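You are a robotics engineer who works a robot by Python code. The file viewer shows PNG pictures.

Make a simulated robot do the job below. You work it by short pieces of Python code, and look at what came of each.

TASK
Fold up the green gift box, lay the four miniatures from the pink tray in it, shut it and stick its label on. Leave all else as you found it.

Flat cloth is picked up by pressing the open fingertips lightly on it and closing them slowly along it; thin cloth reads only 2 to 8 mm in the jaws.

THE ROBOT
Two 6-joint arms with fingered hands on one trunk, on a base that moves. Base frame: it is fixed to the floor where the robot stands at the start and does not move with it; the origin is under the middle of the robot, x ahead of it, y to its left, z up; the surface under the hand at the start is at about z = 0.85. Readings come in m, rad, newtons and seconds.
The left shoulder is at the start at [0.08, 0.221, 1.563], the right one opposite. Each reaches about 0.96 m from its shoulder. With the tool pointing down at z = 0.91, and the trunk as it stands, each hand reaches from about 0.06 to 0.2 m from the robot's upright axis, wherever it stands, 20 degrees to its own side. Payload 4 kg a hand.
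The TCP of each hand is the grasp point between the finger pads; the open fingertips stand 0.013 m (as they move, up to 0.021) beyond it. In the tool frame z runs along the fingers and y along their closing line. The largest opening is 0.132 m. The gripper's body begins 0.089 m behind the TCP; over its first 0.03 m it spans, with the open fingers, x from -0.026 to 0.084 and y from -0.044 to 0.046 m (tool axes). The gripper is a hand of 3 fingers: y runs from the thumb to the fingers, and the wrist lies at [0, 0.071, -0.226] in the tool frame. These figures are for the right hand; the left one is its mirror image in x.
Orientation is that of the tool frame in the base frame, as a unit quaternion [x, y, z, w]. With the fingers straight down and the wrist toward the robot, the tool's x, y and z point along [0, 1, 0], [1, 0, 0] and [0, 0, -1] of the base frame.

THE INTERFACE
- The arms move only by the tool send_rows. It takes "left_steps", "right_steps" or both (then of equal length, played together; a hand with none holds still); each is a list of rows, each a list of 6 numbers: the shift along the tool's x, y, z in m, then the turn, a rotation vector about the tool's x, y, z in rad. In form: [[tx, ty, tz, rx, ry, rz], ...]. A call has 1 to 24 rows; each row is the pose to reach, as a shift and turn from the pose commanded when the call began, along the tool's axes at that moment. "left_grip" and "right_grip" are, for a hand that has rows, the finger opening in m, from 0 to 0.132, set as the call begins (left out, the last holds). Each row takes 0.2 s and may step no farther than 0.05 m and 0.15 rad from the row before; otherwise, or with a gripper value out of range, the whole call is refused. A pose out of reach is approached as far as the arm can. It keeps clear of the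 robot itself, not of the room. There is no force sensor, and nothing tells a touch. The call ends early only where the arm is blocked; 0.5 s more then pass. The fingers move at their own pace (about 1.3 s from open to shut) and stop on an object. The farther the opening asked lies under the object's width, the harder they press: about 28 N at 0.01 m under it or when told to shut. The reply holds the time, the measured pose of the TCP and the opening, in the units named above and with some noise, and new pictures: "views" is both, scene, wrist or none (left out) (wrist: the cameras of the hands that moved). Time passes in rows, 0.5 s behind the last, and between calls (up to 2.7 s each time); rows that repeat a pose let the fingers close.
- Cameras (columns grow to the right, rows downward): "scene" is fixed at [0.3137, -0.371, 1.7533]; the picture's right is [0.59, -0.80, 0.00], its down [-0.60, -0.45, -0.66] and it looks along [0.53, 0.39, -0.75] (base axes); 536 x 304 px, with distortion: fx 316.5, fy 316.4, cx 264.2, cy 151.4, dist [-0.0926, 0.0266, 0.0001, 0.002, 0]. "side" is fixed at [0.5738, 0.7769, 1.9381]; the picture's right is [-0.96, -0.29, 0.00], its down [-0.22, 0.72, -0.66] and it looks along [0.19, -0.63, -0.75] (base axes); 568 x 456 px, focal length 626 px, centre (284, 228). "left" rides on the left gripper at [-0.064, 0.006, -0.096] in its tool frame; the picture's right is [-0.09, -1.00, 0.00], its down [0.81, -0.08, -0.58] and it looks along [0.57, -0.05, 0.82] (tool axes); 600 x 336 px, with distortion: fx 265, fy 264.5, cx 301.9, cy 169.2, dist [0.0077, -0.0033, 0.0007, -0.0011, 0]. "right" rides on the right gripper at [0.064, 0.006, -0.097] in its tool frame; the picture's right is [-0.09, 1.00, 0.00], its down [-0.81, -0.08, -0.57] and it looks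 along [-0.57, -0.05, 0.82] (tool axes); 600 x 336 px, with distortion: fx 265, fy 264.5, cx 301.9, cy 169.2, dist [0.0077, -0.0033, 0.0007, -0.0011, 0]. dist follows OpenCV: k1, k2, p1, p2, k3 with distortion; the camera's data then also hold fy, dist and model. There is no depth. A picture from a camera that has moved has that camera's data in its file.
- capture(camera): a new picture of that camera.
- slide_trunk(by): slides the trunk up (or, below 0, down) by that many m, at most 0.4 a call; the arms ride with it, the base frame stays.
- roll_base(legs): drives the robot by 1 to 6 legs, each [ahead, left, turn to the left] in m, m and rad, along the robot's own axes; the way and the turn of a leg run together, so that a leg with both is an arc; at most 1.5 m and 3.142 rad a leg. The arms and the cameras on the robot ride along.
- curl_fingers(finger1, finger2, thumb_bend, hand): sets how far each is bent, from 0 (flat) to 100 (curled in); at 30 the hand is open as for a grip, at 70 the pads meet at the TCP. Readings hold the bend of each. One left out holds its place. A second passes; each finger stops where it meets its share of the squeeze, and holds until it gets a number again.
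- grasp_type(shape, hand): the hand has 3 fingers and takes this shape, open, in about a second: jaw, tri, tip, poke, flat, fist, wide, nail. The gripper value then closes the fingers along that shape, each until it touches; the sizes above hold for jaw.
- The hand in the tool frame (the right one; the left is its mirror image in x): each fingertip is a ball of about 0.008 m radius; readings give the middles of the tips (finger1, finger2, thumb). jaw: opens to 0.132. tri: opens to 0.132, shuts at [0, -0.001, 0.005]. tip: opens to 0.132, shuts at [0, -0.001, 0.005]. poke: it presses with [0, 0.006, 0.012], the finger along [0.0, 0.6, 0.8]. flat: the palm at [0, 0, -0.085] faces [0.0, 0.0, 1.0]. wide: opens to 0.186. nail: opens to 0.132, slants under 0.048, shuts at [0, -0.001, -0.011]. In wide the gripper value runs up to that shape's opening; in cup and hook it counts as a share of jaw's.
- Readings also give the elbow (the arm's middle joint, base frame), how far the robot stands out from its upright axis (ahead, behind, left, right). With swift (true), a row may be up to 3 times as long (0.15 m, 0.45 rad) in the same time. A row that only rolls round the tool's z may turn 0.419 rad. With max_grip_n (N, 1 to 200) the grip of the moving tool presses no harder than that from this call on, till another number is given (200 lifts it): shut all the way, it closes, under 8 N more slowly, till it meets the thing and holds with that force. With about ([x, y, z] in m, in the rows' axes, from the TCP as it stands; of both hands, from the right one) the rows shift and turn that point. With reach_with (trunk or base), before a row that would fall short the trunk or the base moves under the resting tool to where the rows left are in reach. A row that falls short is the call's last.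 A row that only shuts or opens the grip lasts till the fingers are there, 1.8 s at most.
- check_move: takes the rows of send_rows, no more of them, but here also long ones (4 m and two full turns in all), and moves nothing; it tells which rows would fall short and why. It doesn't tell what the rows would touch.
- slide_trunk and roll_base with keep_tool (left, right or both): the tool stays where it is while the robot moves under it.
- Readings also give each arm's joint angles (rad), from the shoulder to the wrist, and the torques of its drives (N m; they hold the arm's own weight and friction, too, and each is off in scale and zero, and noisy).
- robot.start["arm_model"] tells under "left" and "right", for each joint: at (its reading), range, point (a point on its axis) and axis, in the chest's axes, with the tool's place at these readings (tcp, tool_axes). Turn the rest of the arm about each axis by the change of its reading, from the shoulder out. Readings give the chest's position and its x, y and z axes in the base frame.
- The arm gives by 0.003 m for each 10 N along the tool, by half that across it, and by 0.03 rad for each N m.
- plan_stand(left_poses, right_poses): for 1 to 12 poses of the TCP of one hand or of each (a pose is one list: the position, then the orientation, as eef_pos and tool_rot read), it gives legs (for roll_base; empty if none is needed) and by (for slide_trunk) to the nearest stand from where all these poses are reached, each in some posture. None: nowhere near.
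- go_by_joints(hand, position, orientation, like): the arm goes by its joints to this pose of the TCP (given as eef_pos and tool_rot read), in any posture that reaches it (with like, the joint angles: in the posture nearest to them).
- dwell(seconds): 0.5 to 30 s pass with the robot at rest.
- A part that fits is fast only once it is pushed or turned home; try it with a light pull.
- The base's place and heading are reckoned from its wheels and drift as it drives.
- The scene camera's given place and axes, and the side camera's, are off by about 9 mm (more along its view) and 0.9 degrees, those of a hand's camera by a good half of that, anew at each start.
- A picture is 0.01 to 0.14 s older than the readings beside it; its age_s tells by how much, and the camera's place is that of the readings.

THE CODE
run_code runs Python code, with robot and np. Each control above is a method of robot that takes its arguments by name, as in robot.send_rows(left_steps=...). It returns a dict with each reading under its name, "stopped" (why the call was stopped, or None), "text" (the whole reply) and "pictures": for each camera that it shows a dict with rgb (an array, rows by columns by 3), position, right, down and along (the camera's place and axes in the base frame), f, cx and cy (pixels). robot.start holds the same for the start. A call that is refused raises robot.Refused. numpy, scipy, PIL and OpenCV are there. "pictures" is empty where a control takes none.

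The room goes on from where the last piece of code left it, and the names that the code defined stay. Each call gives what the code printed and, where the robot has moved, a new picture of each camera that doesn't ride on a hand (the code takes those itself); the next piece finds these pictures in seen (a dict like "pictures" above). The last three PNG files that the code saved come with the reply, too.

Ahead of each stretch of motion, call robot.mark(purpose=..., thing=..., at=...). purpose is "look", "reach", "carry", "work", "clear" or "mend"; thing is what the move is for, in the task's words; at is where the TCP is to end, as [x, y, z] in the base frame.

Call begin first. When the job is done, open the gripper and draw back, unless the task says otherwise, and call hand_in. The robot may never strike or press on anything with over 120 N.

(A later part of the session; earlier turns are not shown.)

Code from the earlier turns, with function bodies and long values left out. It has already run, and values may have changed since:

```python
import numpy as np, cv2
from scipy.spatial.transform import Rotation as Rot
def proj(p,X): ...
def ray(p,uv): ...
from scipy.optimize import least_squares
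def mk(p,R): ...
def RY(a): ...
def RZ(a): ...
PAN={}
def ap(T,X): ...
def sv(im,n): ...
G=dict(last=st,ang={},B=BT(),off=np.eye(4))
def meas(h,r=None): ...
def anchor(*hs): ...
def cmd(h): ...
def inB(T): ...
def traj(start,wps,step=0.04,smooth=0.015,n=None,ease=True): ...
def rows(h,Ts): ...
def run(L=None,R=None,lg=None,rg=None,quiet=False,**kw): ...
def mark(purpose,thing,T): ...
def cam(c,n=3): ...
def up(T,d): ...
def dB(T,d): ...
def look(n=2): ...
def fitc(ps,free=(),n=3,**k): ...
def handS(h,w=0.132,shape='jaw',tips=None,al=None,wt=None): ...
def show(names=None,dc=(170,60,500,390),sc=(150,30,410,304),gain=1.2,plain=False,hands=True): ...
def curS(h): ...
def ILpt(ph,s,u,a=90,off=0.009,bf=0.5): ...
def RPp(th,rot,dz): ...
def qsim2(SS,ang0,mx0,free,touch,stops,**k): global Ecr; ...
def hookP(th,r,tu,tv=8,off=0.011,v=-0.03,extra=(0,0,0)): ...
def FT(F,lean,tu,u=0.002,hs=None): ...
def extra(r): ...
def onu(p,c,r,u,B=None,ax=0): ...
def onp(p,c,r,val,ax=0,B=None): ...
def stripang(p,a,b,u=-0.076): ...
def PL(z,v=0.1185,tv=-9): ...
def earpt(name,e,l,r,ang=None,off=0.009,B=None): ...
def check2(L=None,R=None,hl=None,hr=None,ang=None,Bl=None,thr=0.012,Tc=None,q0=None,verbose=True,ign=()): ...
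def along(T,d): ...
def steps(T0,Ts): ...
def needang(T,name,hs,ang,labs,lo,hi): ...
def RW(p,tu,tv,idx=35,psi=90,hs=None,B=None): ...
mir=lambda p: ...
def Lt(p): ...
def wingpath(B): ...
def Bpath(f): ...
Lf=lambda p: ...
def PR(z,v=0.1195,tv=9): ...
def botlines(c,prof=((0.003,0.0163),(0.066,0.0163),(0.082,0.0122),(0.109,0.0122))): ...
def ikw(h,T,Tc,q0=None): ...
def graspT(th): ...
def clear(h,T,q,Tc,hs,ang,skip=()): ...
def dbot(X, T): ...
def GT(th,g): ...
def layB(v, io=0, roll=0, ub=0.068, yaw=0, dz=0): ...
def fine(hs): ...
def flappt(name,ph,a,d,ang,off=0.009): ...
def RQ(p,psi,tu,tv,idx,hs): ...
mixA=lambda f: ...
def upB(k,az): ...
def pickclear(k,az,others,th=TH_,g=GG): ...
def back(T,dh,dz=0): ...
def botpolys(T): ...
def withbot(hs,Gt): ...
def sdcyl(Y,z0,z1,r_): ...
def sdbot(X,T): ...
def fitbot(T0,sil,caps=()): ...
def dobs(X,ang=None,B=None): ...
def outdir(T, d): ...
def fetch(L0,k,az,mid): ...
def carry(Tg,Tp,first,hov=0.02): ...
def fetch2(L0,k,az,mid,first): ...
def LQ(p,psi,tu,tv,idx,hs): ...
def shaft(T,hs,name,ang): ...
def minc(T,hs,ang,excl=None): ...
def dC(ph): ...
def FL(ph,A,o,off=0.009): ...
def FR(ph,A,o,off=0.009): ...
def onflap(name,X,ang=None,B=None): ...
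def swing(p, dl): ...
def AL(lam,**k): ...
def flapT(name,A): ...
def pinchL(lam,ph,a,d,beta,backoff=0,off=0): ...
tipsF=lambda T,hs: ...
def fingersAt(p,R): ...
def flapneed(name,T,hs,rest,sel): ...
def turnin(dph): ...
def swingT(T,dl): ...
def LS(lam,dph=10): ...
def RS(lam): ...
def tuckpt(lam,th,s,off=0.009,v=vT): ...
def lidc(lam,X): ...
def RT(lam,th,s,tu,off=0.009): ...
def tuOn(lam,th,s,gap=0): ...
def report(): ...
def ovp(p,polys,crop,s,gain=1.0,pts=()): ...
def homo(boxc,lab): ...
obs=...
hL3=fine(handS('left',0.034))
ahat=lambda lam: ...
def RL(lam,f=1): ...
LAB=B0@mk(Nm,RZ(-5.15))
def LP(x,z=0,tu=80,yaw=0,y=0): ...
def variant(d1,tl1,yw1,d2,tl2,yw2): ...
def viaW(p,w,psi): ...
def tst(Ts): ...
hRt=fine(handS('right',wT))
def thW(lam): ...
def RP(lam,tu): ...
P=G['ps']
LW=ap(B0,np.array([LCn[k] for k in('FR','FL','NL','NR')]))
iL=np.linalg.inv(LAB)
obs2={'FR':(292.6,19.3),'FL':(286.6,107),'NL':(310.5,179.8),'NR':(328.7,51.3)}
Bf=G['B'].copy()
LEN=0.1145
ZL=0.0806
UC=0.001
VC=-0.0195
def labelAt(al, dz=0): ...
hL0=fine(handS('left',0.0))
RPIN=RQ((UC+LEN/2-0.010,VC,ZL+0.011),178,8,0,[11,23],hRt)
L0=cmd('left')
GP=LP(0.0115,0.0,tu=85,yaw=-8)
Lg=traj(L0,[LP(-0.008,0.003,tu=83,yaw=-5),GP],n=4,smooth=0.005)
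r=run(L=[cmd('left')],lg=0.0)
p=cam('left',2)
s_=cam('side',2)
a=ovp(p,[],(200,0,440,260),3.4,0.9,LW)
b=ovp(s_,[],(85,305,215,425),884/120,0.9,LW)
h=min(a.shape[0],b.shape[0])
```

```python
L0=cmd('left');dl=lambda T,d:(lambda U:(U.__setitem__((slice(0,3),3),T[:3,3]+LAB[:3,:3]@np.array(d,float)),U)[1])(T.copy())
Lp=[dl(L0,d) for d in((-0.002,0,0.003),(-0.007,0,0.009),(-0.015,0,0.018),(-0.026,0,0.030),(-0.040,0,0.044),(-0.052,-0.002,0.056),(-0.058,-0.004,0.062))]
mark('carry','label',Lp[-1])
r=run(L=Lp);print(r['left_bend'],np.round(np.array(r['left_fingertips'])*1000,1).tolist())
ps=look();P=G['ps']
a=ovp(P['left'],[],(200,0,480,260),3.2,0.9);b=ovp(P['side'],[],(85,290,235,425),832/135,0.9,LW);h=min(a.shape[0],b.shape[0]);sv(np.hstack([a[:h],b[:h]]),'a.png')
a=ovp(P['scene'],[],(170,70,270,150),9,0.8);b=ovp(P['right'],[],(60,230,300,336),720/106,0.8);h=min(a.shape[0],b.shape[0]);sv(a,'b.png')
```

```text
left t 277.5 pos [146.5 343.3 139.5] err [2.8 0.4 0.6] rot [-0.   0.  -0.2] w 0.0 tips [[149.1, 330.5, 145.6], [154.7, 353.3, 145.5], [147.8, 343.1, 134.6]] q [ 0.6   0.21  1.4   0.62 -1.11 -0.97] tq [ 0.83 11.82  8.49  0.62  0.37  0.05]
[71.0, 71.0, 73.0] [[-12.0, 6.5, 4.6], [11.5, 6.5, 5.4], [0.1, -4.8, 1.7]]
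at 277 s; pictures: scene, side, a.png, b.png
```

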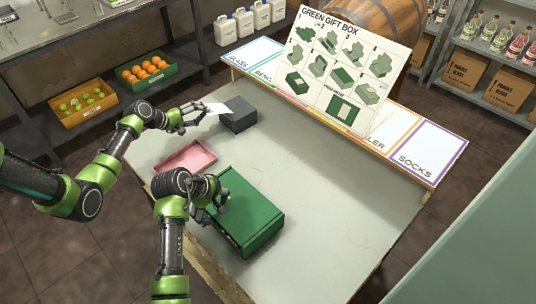

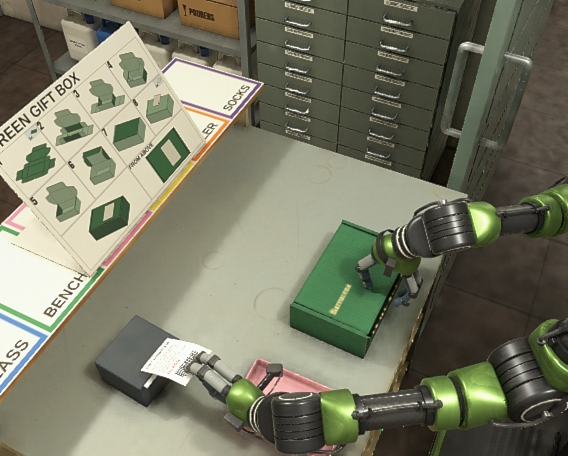

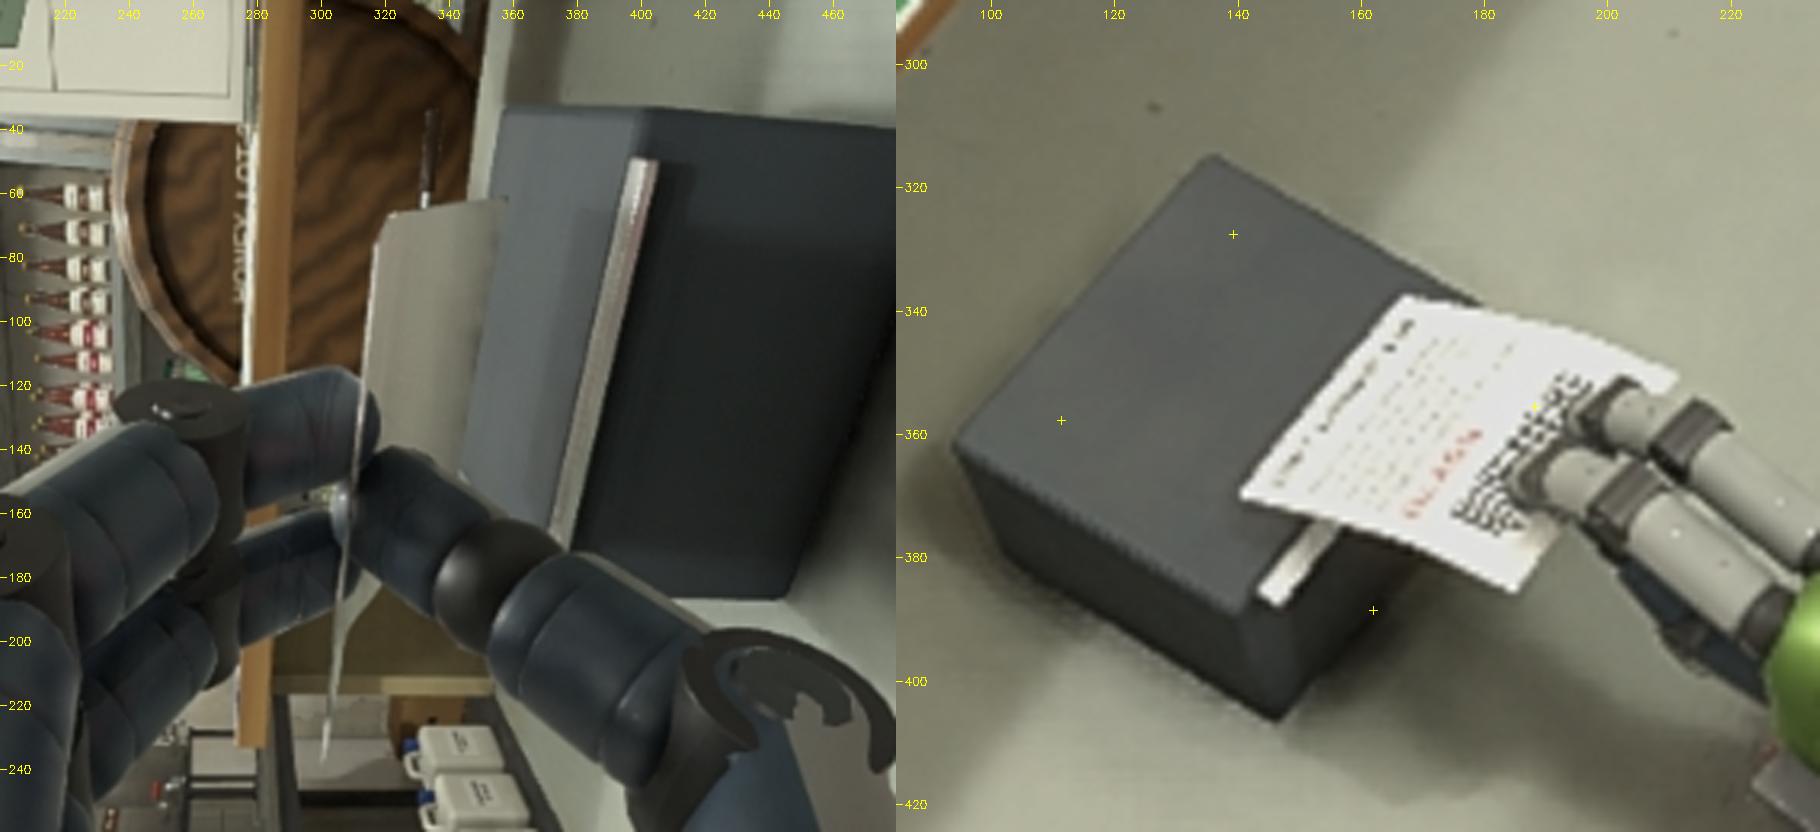

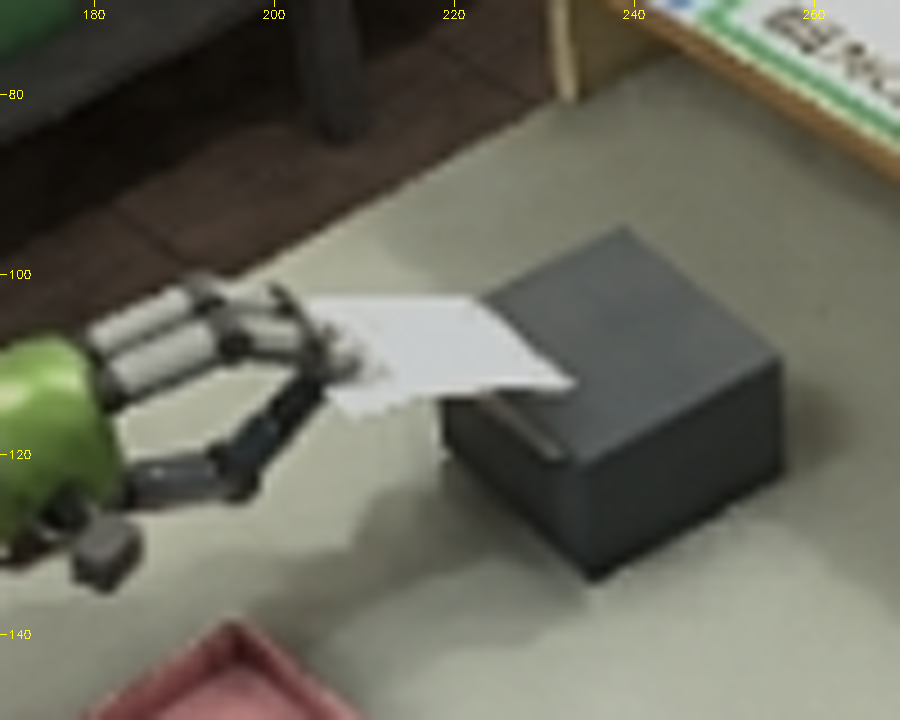

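```python
ob={'FR':{'left':(357.5,62),'side':(167,337.5),'scene':(233.5,112.3)},'FL':{'left':(344,146),'side':(140.3,369.7),'scene':(222,102.5)},'NR':{'left':(317.5,76),'side':(211.5,351),'scene':(208.7,116)},'NL':{'left':(301,237),'side':(185,385.7)}}
Lm=meas('left');HC={}
for k,o in ob.items():
    s=least_squares(lambda X:np.concatenate([proj(P[c],ap(LAB,X[None]))[0]-o[c] for c in o]),[0.0,0,0.05]);HC[k]=ap(np.linalg.inv(Lm)@LAB,s.x)
    print(k,'lab',np.round(s.x*1000,1),'tool',np.round(HC[k]*1000,1),np.round(s.fun,1))
print(np.round(ap(iL@Lm,r['left_fingertips'])*1000,1))
print(np.linalg.norm(HC['FR']-HC['NR']),np.linalg.norm(HC['FL']-HC['NL']))
```

```text
FR lab [ 45.6 -38.6  22.2] tool [-22.  -32.1 101.6] [ 0.  -0.1 -0.2  0.1 -0.5 -0.2]
FL lab [50.1 29.8 20. ] tool [ 46.4 -34.7  96.5] [ 0.6  2.   0.4 -3.6  1.7  0.5]
NR lab [-57.7 -40.3  66.4] tool [-38.5   3.   -3.9] [ 0.1  0.1  0.1 -0.7 -0.3 -0.2]
NL lab [-56.2  33.7  66.3] tool [ 34.9   2.2 -13. ] [ 0.2  0.4 -0.4 -1.6]
[[-45.3 -15.3  69.1]
 [-41.1   7.8  69. ]
 [-47.4  -2.8  58.1]]
0.11238147131567464 0.11603822428410317
at 277 s; pictures: none, as the robot has not moved
```

```python
R0=cmd('right');Rm=meas('right');offR=R0[:3,3]-Rm[:3,3]
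RW=RQ((0.078,VC,0.128),178,10,0,[11,23],hRt)
Rw=[up(R0,0.004)]+traj(up(R0,0.004),[dB(R0,(0.002,0,0.030)),dB(R0,(0.06,-0.015,0.046)),RW],n=8,smooth=0.015)
print(steps(R0,Rw));check2(None,Rw,hl=hL0,hr=hRt,thr=0.015,ign=[('r',k) for k in('tuck','fL','fR')])
for T in Rw[:5]: print(tipsF(T,hRt))
mark('clear','lid of the green gift box',RW)
r=run(R=Rw)
ps=look(3);fitc(ps,('F','lid'),n=3,skip=('tuck','fL','fR'));print('lam',180-G['ang']['B']-G['ang']['lid']);show(gain=1.2,names=['lid','F','SL','SR'])
```

```text
(np.float64(0.029), 0.036)
n 9 jointmargin {'left': (0.91, 4, 8), 'right': (0.53, 5, 4)} maxdq {'left': 0.0, 'right': 0.07} qend {'left': [0.6, 0.21, 1.39, 0.62, -1.1, -0.97], 'right': [-0.59, 0.42, 1.44, -0.53, -1.16, -2.44]}
   r th-lid 2@0 ; r f2-F 12@0 ; r f1-F 12@0 ; LR - 132@0,elbow,wrist
[[-102.0, 2.0, 87.0], [-103.0, 26.0, 87.0], [-40.0, 17.0, 91.0]]
[[-98.0, 1.0, 102.0], [-100.0, 25.0, 102.0], [-36.0, 16.0, 106.0]]
[[-77.0, -4.0, 119.0], [-78.0, 20.0, 119.0], [-14.0, 11.0, 123.0]]
[[-49.0, -11.0, 126.0], [-50.0, 13.0, 126.0], [13.0, 4.0, 130.0]]
[[-21.0, -16.0, 128.0], [-22.0, 8.0, 129.0], [42.0, -2.0, 134.0]]
right t 279.7 pos [107.3 -21.6 136.6] err [-0.1 -1.  -1.7] rot [0.1 0.2 0.1] w 0.0466 tips [[78.0, -32.5, 126.4], [78.1, -9.1, 126.0], [140.4, -22.7, 138.4]] q [-0.6   0.41  1.46 -0.53 -1.17 -2.44] tq [ 0.3  17.47  6.81 -0.52  0.48  0.12]
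fit: shift [-27.5  90.7   0. ] rot [ 0.    0.   -1.25] {'F': (85.6, 73), 'lid': (89.6, 44)} med 0.33 401
fit: shift [-27.5  90.7   0. ] rot [ 0.    0.   -1.24] {'F': (85.7, 72), 'lid': (89.6, 44)} med 0.36 401
fit: shift [-27.8  90.7   0. ] rot [ 0.    0.   -1.26] {'F': (85.8, 74), 'lid': (89.6, 43)} med 0.3 400
lam -0.0003406169941229109
at 280 s; pictures: scene, side, a.png, b.png
```

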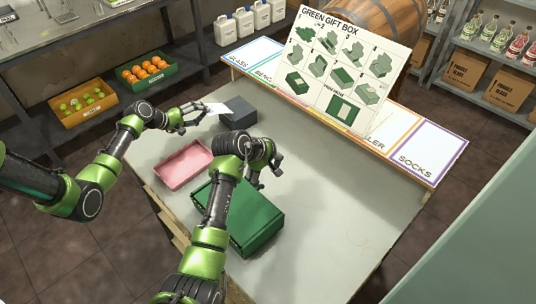

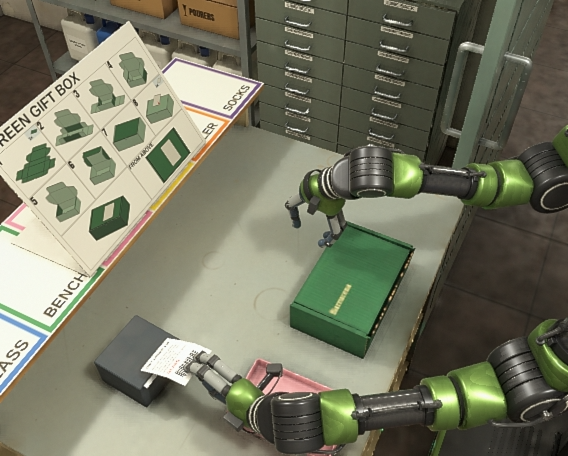

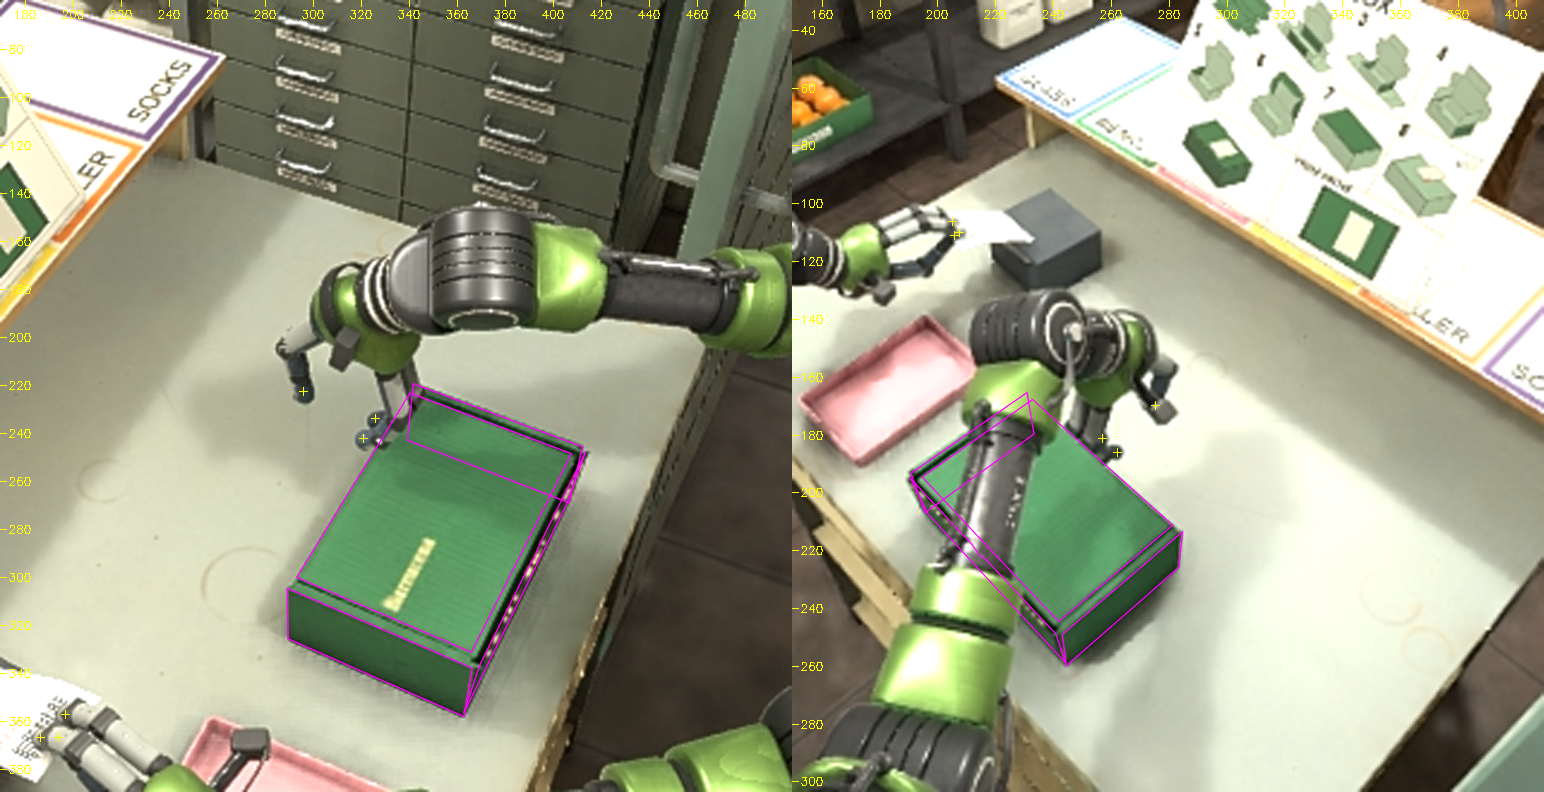

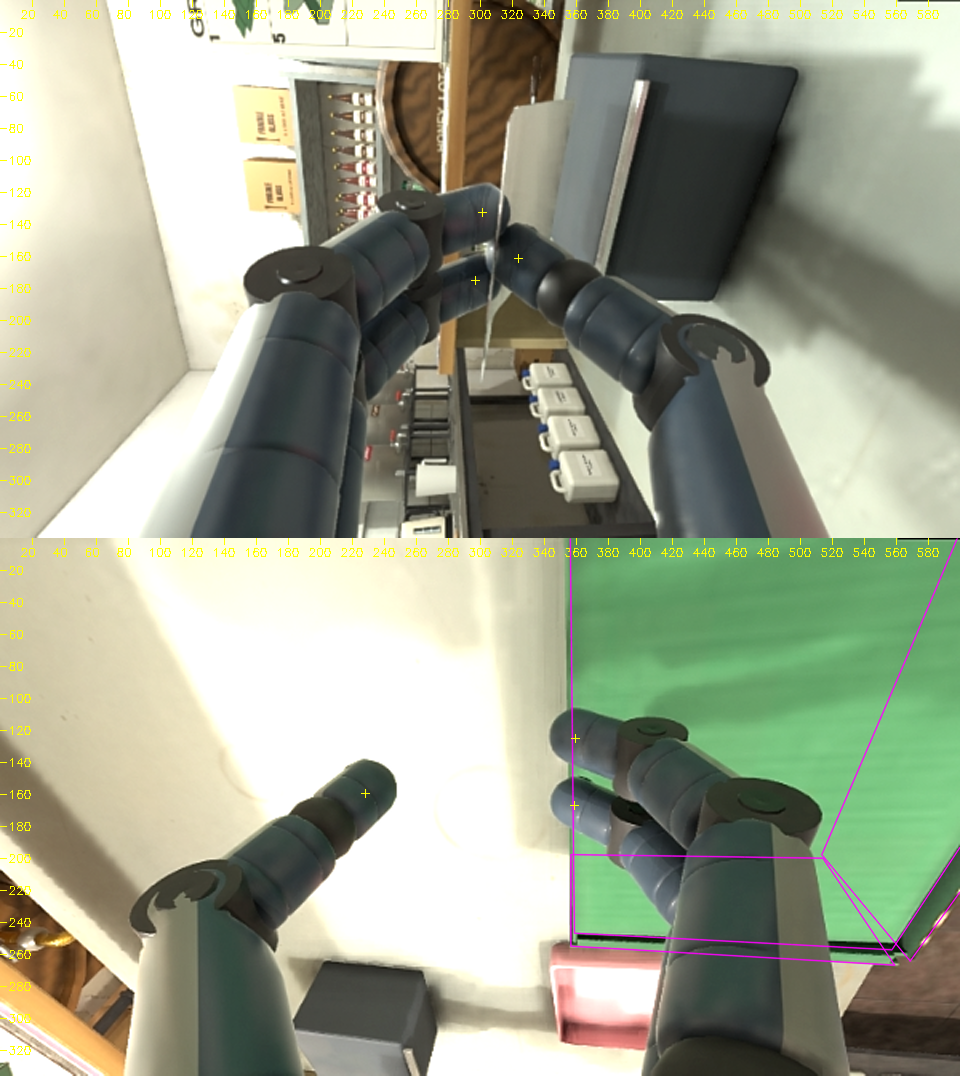

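```python
Bf=G['B'].copy();Bi=np.linalg.inv(Bf);anchor();L0=cmd('left');R0=cmd('right')
HL=np.linalg.inv(Lm)@LAB@mk([-0.057,-0.0025,0.0663],np.eye(3))   # label's near-edge frame in the tool frame
def LN(u,v,z,tilt,yaw=0): return Bf@mk([u,v,z],RZ(yaw)@RY(tilt))@np.linalg.inv(HL)
print(np.round((Bi@L0@HL)[:3,3],3),np.degrees(Rot.from_matrix((Bi@L0@HL)[:3,:3]).as_rotvec()))
HOV=LN(-0.038,VC,0.156,10)
Lc=traj(L0,[LN(0.045,0.235,0.160,3,-2),LN(-0.032,0.10,0.166,8,0),HOV],n=14,smooth=0.03)
print(steps(L0,Lc))
check2(Lc,None,hl=hL0,hr=hRt,thr=0.02)
far=[]
for T in Lc:
    H=Bi@T@HL;far.append(ap(H,[[0.1035,-0.038,-0.044],[0.1035,0.038,-0.044]]))
far=np.array(far);print(np.round(far[:,0]*1000).tolist())
XR=ap(inB(R0),hRt[0][:,:3]);pl=np.array([ap(Bi@T@HL,[[x*0.1035,y,-0.044*x**1.4] for x in np.linspace(0,1,8) for y in np.linspace(-0.038,0.038,7)]) for T in Lc]).reshape(-1,3)
print('label-right hand',(np.linalg.norm(pl[:,None]-XR[None],axis=-1)-hRt[0][:,3]).min())
t=tst(Lc);print(t)
if t=='ok':
    mark('carry','label',HOV)
    r=run(L=Lc);print([l for l in r['text'].split('\n') if 'reach' in l])
    ps=look(3);P=G['ps'];show(gain=1.0,plain=True)
```

```text
[0.138 0.344 0.143] [ 0.0049  0.0051 -3.4717]
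(np.float64(0.0326), 0.02)
n 14 jointmargin {'left': (0.38, 2, 9), 'right': (0.55, 5, 0)} maxdq {'left': 0.17, 'right': 0.0} qend {'left': [-0.48, -0.38, 2.14, -0.17, -1.17, 0.34], 'right': [-0.59, 0.42, 1.44, -0.52, -1.16, -2.45]}
   LR - 55@13,f2,f2
[[227.0, 286.0, 100.0], [206.0, 262.0, 103.0], [185.0, 238.0, 106.0], [164.0, 214.0, 108.0], [144.0, 189.0, 110.0], [126.0, 162.0, 110.0], [109.0, 134.0, 109.0], [92.0, 107.0, 109.0], [77.0, 78.0, 108.0], [66.0, 48.0, 106.0], [62.0, 15.0, 103.0], [59.0, -17.0, 99.0], [57.0, -43.0, 96.0], [56.0, -58.0, 95.0]]
label-right hand 0.02503362805538817
ok
left t 283.1 pos [-32.3 -18.8 151.9] err [-2.   0.9  0.6] rot [ 0.2 -0.4  0.1] w 0.0 tips [[-27.9, -31.4, 157.3], [-23.9, -8.3, 156.6], [-31.9, -18.8, 146.8]] q [-0.49 -0.4   2.15 -0.18 -1.16  0.35] tq [ 0.34  1.89  8.25 -0.2   0.59  0.04]
[]
at 283 s; pictures: scene, side, a.png, b.png
```

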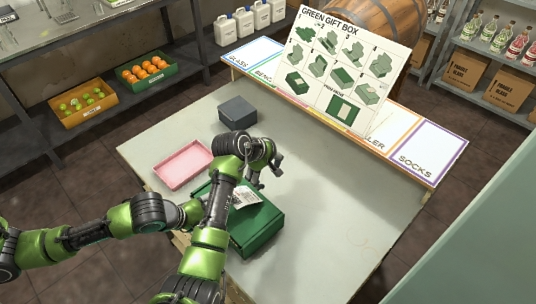

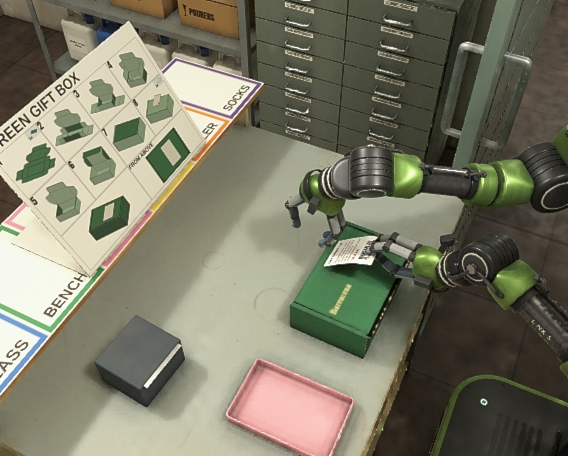

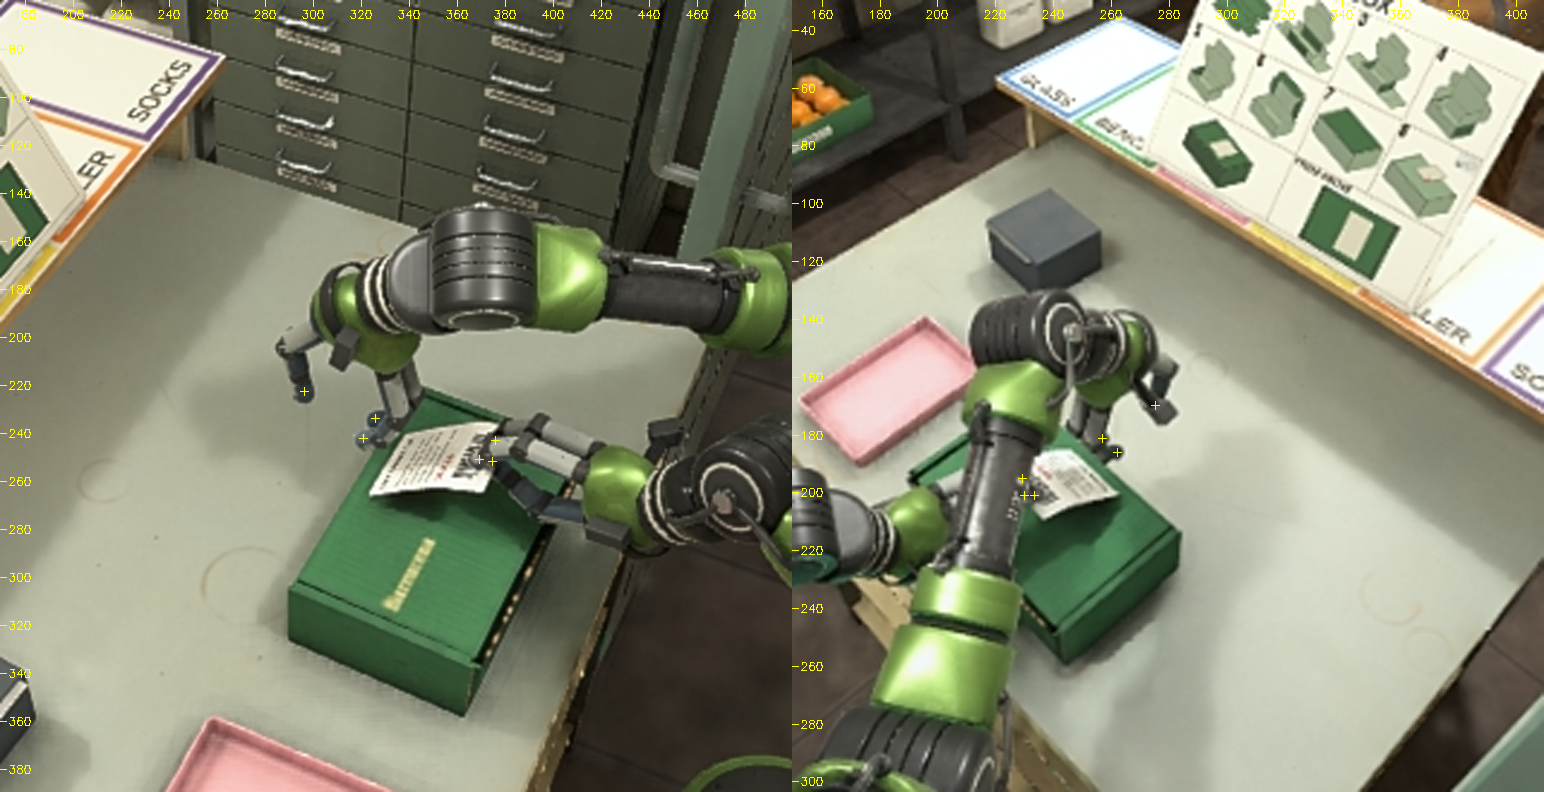

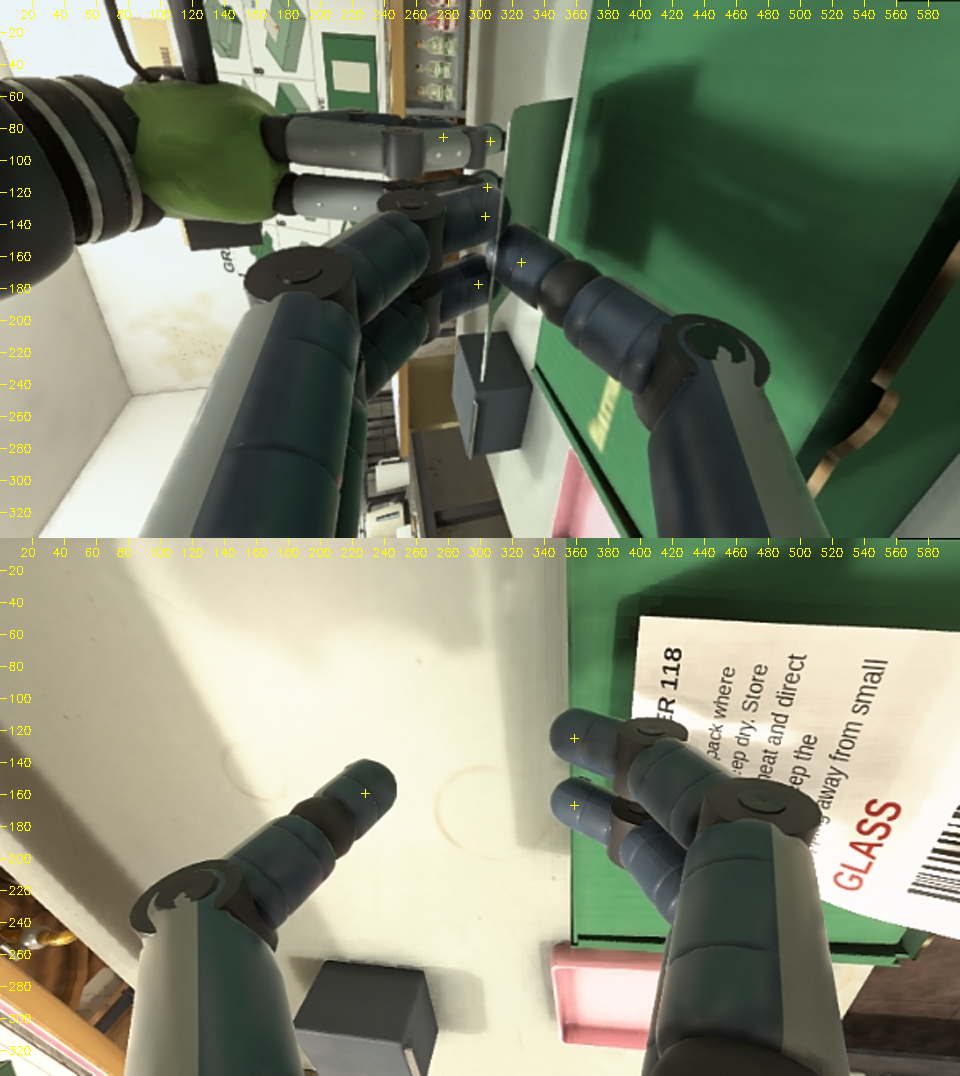

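```python
Hh=meas('left')@HL
pred={'NR':ap(Hh,[0,-0.038,0]),'NL':ap(Hh,[0,0.038,0]),'FR':ap(Hh,[0.1035,-0.038,-0.044]),'FL':ap(Hh,[0.1035,0.038,-0.044])}
for k,x in pred.items(): print(k,np.round(ap(Bi,x)*1000,1),{c:np.round(proj(P[c],x),1).tolist() for c in P})
a=ovp(P['side'],[],(315,222,395,280),11,0.9,list(pred.values()));b=ovp(P['scene'],[],(222,175,272,219),638/44,0.8,list(pred.values()));h=min(a.shape[0],b.shape[0]);sv(np.hstack([a[:h],b[:h]]),'a.png')
a=ovp(P['left'],[],(190,10,250,80),10,0.9);b=ovp(P['left'],[],(305,40,375,110),10,1.2,list(pred.values()));c=ovp(P['right'],[],(380,30,420,100),10,0.9,list(pred.values()));sv(np.hstack([a,b,c]),'b.png')
```

```text
NR [-40.  -56.6 156.4] {'side': [386.6, 236.6], 'scene': [236.0, 209.7], 'left': [319.8, 77.8], 'right': [894.7, 67.1]}
NL [-40.   19.4 156.7] {'side': [371.7, 264.1], 'scene': [218.5, 192.3], 'left': [302.6, 244.0], 'right': [672.2, 271.5]}
FR [ 54.7 -56.3  95.7] {'side': [339.9, 239.6], 'scene': [262.3, 201.0], 'left': [358.3, 60.9], 'right': [405.7, 49.0]}
FL [54.6 19.7 96. ] {'side': [324.3, 265.6], 'scene': [245.3, 185.5], 'left': [342.8, 157.5], 'right': [394.5, 176.3]}
at 283 s; pictures: a.png, b.png
```

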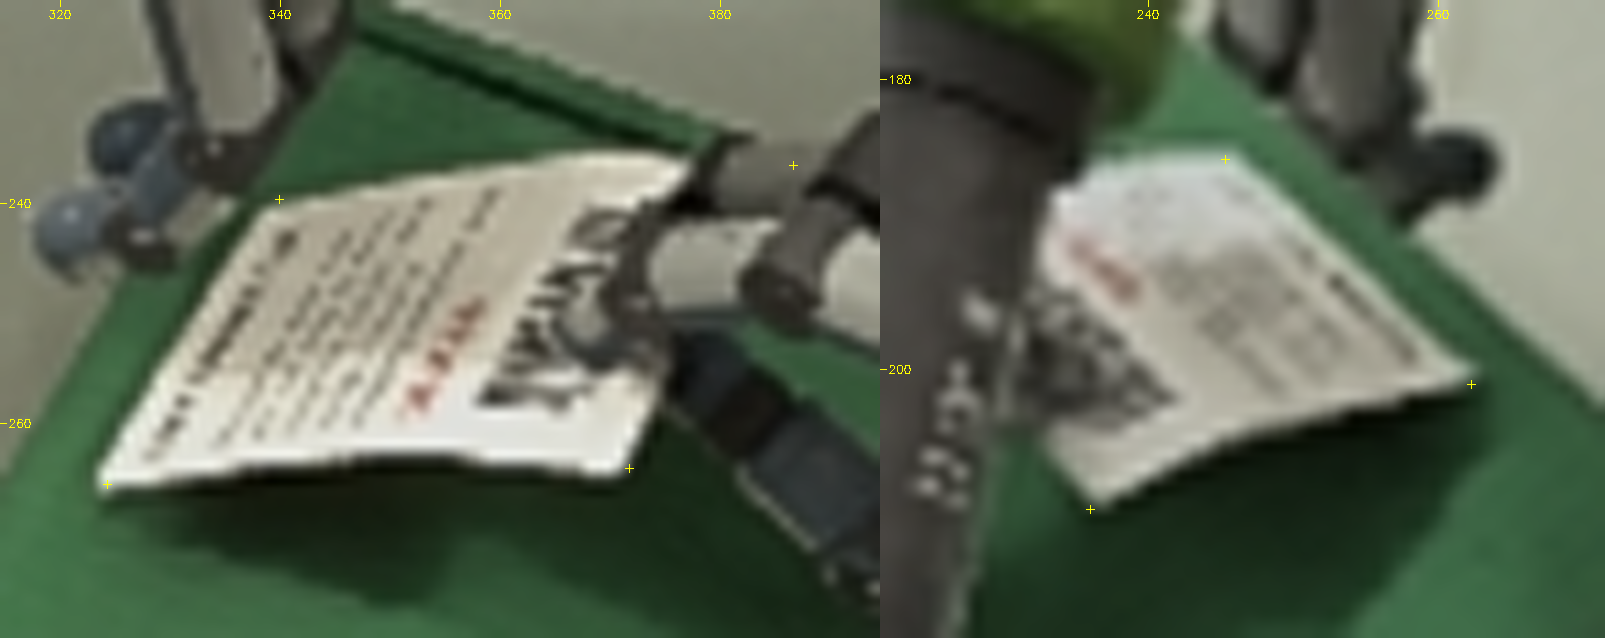

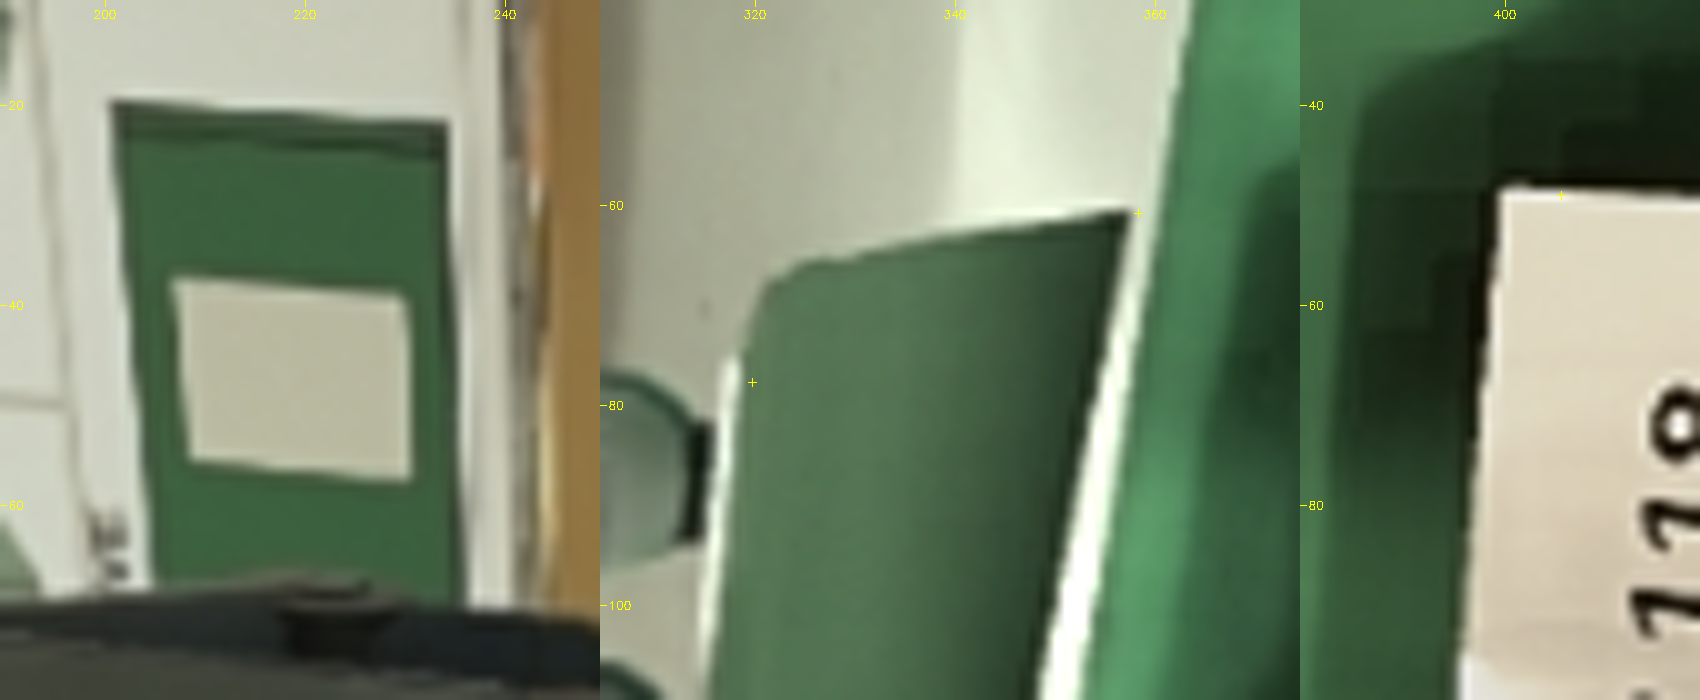

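```python
ob={'FR':{'left':(357.5,60.5),'side':(338.3,240.3),'scene':(262.6,200.2),'right':(399.6,48.2)},'FL':{'side':(323.2,266.3),'scene':(246,184.8)},'NL':{'left':(301,238),'side':(370.8,264.8)},'NR':{'left':(317.5,75.5),'scene':(236.5,209.5)}}
C={}
for k,o in ob.items():
    s=least_squares(lambda X:np.concatenate([proj(P[c],ap(Bf,X[None]))[0]-o[c] for c in o]),ap(Bi,pred[k]));C[k]=s.x;print(k,np.round(s.x*1000,1),np.round(s.fun,1))
print(np.round(ap(Bi@meas('left'),G['last']['left_fingertips'])*1000,1))
# right edge profile from the left camera, on the plane v = const
vv=(C['FR'][1]+C['NR'][1])/2
for uv in((317.5,75.5),(319.5,71),(321,68),(325,65.7),(332,64.5),(340,62.7),(349,61.5),(357.5,60.5)):
    d=Bi[:3,:3]@ray(P['left'],uv);o=ap(Bi,np.array(P['left']['position']));print(np.round((o+d*(vv-o[1])/d[1])[[0,2]]*1000,1),end=' ')
# where the back edge of the lid is in the right camera
print();print(np.round(proj(P['right'],ap(Bf,np.array([[0.079,-0.058,0.0805],[0.079,-0.02,0.0805]]))),1))
```

```text
FR [ 57.4 -56.5  94.8] [ 0.4 -0.3  0.5 -1.   0.4  0.5 -0.1  0.5]
FL [56.9 21.  94.4] [-0.3 -0.2 -0.4  0.3]
NL [-36.8  18.7 156.5] [ 0.3  0.3 -0.6 -1.5]
NR [-38.9 -57.2 157. ] [ 0. -0. -0. -0.]
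[[-27.9 -31.4 157.3]
 [-23.9  -8.3 156.6]
 [-31.9 -18.8 146.8]]
[-36.2 156.1] [-22.3 150.7] [-10.6 146.1] [  0.8 140.1] [  9.3 133.2] [ 23.4 122.8] [ 36.3 111.3] [49.5 99. ] 
[[354.   44. ]
 [354.9 110.3]]
at 283 s; pictures: none, as the robot has not moved
```

```python
anchor();L0=cmd('left');R0=cmd('right');hLc=fine(handS('left',0.0,tips=G['last']['left_fingertips']))
N0=(C['NL']+C['NR'])/2;F0=(C['FL']+C['FR'])/2;uF=0.0577
HL2=np.linalg.inv(L0)@Bf@mk(N0,RZ(0.9))
def LN2(u,z,tilt,v=VC,yaw=0): return Bf@mk([u,v,z],RZ(yaw)@RY(tilt))@np.linalg.inv(HL2)
def near(h,slack): return uF-np.sqrt((0.1145-slack)**2-h*h),ZL+h
st=[(0.069,0.0,None),(0.0615,0.0,0.0011),(0.055,3,0.0007),(0.049,7,0.0004),(0.044,11,0.0006),(0.041,14,0.0009),(0.040,15,0.001)]
Ll=[LN2(N0[0]+0.0003,ZL+0.069,0,v=(VC+N0[1])/2,yaw=0.4)]+[LN2(*near(h,sl),t) for h,t,sl in st[1:]]
uP=uF-0.012
def RQp(u,z,tu,v=VC): return RQ((u,v,z),179.5,tu,0,[11,23],hRt)
Rl=[R0,RQp(0.076,0.124,9),RQp(0.069,0.119,8),RQp(0.060,0.112,6),RQp(0.052,0.104,5),RQp(0.0475,0.097,4),RQp(uP,0.0915,4),RQp(uP,0.088,4),RQp(uP,0.0858,4)]
print(steps(L0,Ll),steps(R0,Rl))
ig=[(h,k) for h in'lr' for k in('tuck','fL','fR')]
q=check2(Ll,Rl,hl=hLc,hr=hRt,thr=0.015,ign=ig)
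check2([Ll[-1],along(Ll[-1],-0.015),along(Ll[-1],-0.04)],[Rl[-1]],hl=fine(handS('left',0.012)),hr=hRt,thr=0.015,ign=ig,q0=q)
print(tipsF(Ll[-1],hLc),np.round(near(0.04,0.001),4))
Llf=Ll+[Ll[-1]]*(len(Rl)-len(Ll))
print(robot.check_move(left_steps=rows('left',Llf+[along(Ll[-1],-0.04),dB(along(Ll[-1],-0.05),(0,0.05,0.02))]),right_steps=rows('right',Rl+[Rl[-1]]*2))['text'].split('\n')[0])
```

```text
(np.float64(0.0082), 0.07) (np.float64(0.0118), 0.035)
n 9 jointmargin {'left': (0.44, 2, 0), 'right': (0.53, 5, 3)} maxdq {'left': 0.09, 'right': 0.03} qend {'left': [-0.43, -0.32, 2.12, -0.03, -1.44, 0.26], 'right': [-0.6, 0.39, 1.38, -0.47, -1.16, -2.45]}
   r f1-lid -3@8 ; r f2-lid -3@8 ; l th-F 10@3 ; l th-lid 14@6 ; LR - 41@8,wrist,fore
n 3 jointmargin {'left': (0.33, 2, 2), 'right': (0.55, 5, 0)} maxdq {'left': 0.07, 'right': 0.0} qend {'left': [-0.46, -0.41, 2.24, -0.04, -1.47, 0.29], 'right': [-0.6, 0.39, 1.38, -0.47, -1.16, -2.45]}
   r f1-lid -3@0 ; r f2-lid -3@0 ; l th-F 7@0 ; l th-lid 9@0 ; LR - 37@0,f2,f2
[[-39.0, -32.0, 119.0], [-35.0, -8.0, 117.0], [-45.0, -19.0, 109.0]] [-0.0485  0.1206]
every row is in reach
at 283 s; pictures: scene, side
```

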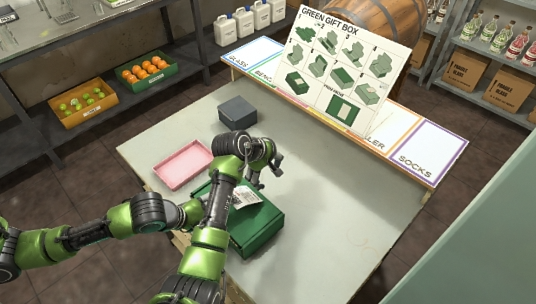

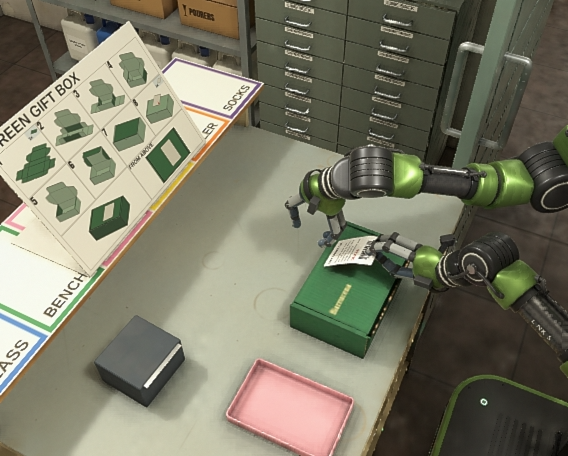

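```python
st=[(0.0615,0.0,0.0011),(0.055,3,0.0008),(0.048,8,0.0006),(0.042,12,0.0009),(0.038,15,0.0014),(0.0365,16,0.0018)]
Ll=[Ll[0]]+[LN2(*near(h,sl),t) for h,t,sl in st]
check2(Ll,Rl,hl=hLc,hr=hRt,thr=0.015,ign=ig)
mark('work','label',Rl[-1])
r=run(Ll,Rl);print([l for l in r['text'].split('\n') if 'reach' in l])
ps=look(3);P=G['ps']
TG=ap(Bf,np.array([[uF,VC-0.038,ZL],[uF,VC+0.038,ZL],[uF-0.1145,VC+0.038,ZL],[uF-0.1145,VC-0.038,ZL]]))
def showL():
    a=ovp(P['side'],[TG],(300,215,420,320),8,1.0);b=ovp(P['scene'],[TG],(200,160,295,265),8,0.8);sv(np.hstack([a,b]),'a.png')
    sv(np.vstack([ovp(P['left'],[TG],(0,0,600,336),1.6,1.1),ovp(P['right'],[TG],(0,0,600,336),1.6,1.0)]),'b.png')
showL()
```

```text
n 9 jointmargin {'left': (0.44, 2, 0), 'right': (0.53, 5, 3)} maxdq {'left': 0.11, 'right': 0.03} qend {'left': [-0.42, -0.31, 2.11, -0.03, -1.45, 0.26], 'right': [-0.6, 0.39, 1.38, -0.47, -1.16, -2.45]}
   r f1-lid -3@8 ; r f2-lid -3@8 ; l th-F 8@6 ; l th-lid 11@6 ; LR - 40@8,wrist,fore
left t 285.2 pos [-45.6 -20.6 110.2] err [-0.6 -1.4 -0.7] rot [-0.1  0.2 -0.1] w 0.0 tips [[-40.1, -33.3, 114.2], [-37.3, -9.6, 112.8], [-45.6, -21.0, 104.2]] q [-0.43 -0.32  2.12 -0.03 -1.46  0.27] tq [ 0.44  2.61  7.95  0.23  0.57 -0.09]
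right t 285.2 pos [ 75.9 -20.1  98.8] err [-0.2 -0.3  5.9] rot [ 0.4 -0.  -0.1] w 0.0468 tips [[45.9, -31.7, 91.5], [45.5, -8.3, 91.2], [109.0, -20.5, 97.3]] q [-0.61  0.39  1.41 -0.47 -1.18 -2.45] tq [ 0.81 13.69  4.39  0.11  0.42  0.14]
[]
at 285 s; pictures: scene, side, a.png, b.png
```

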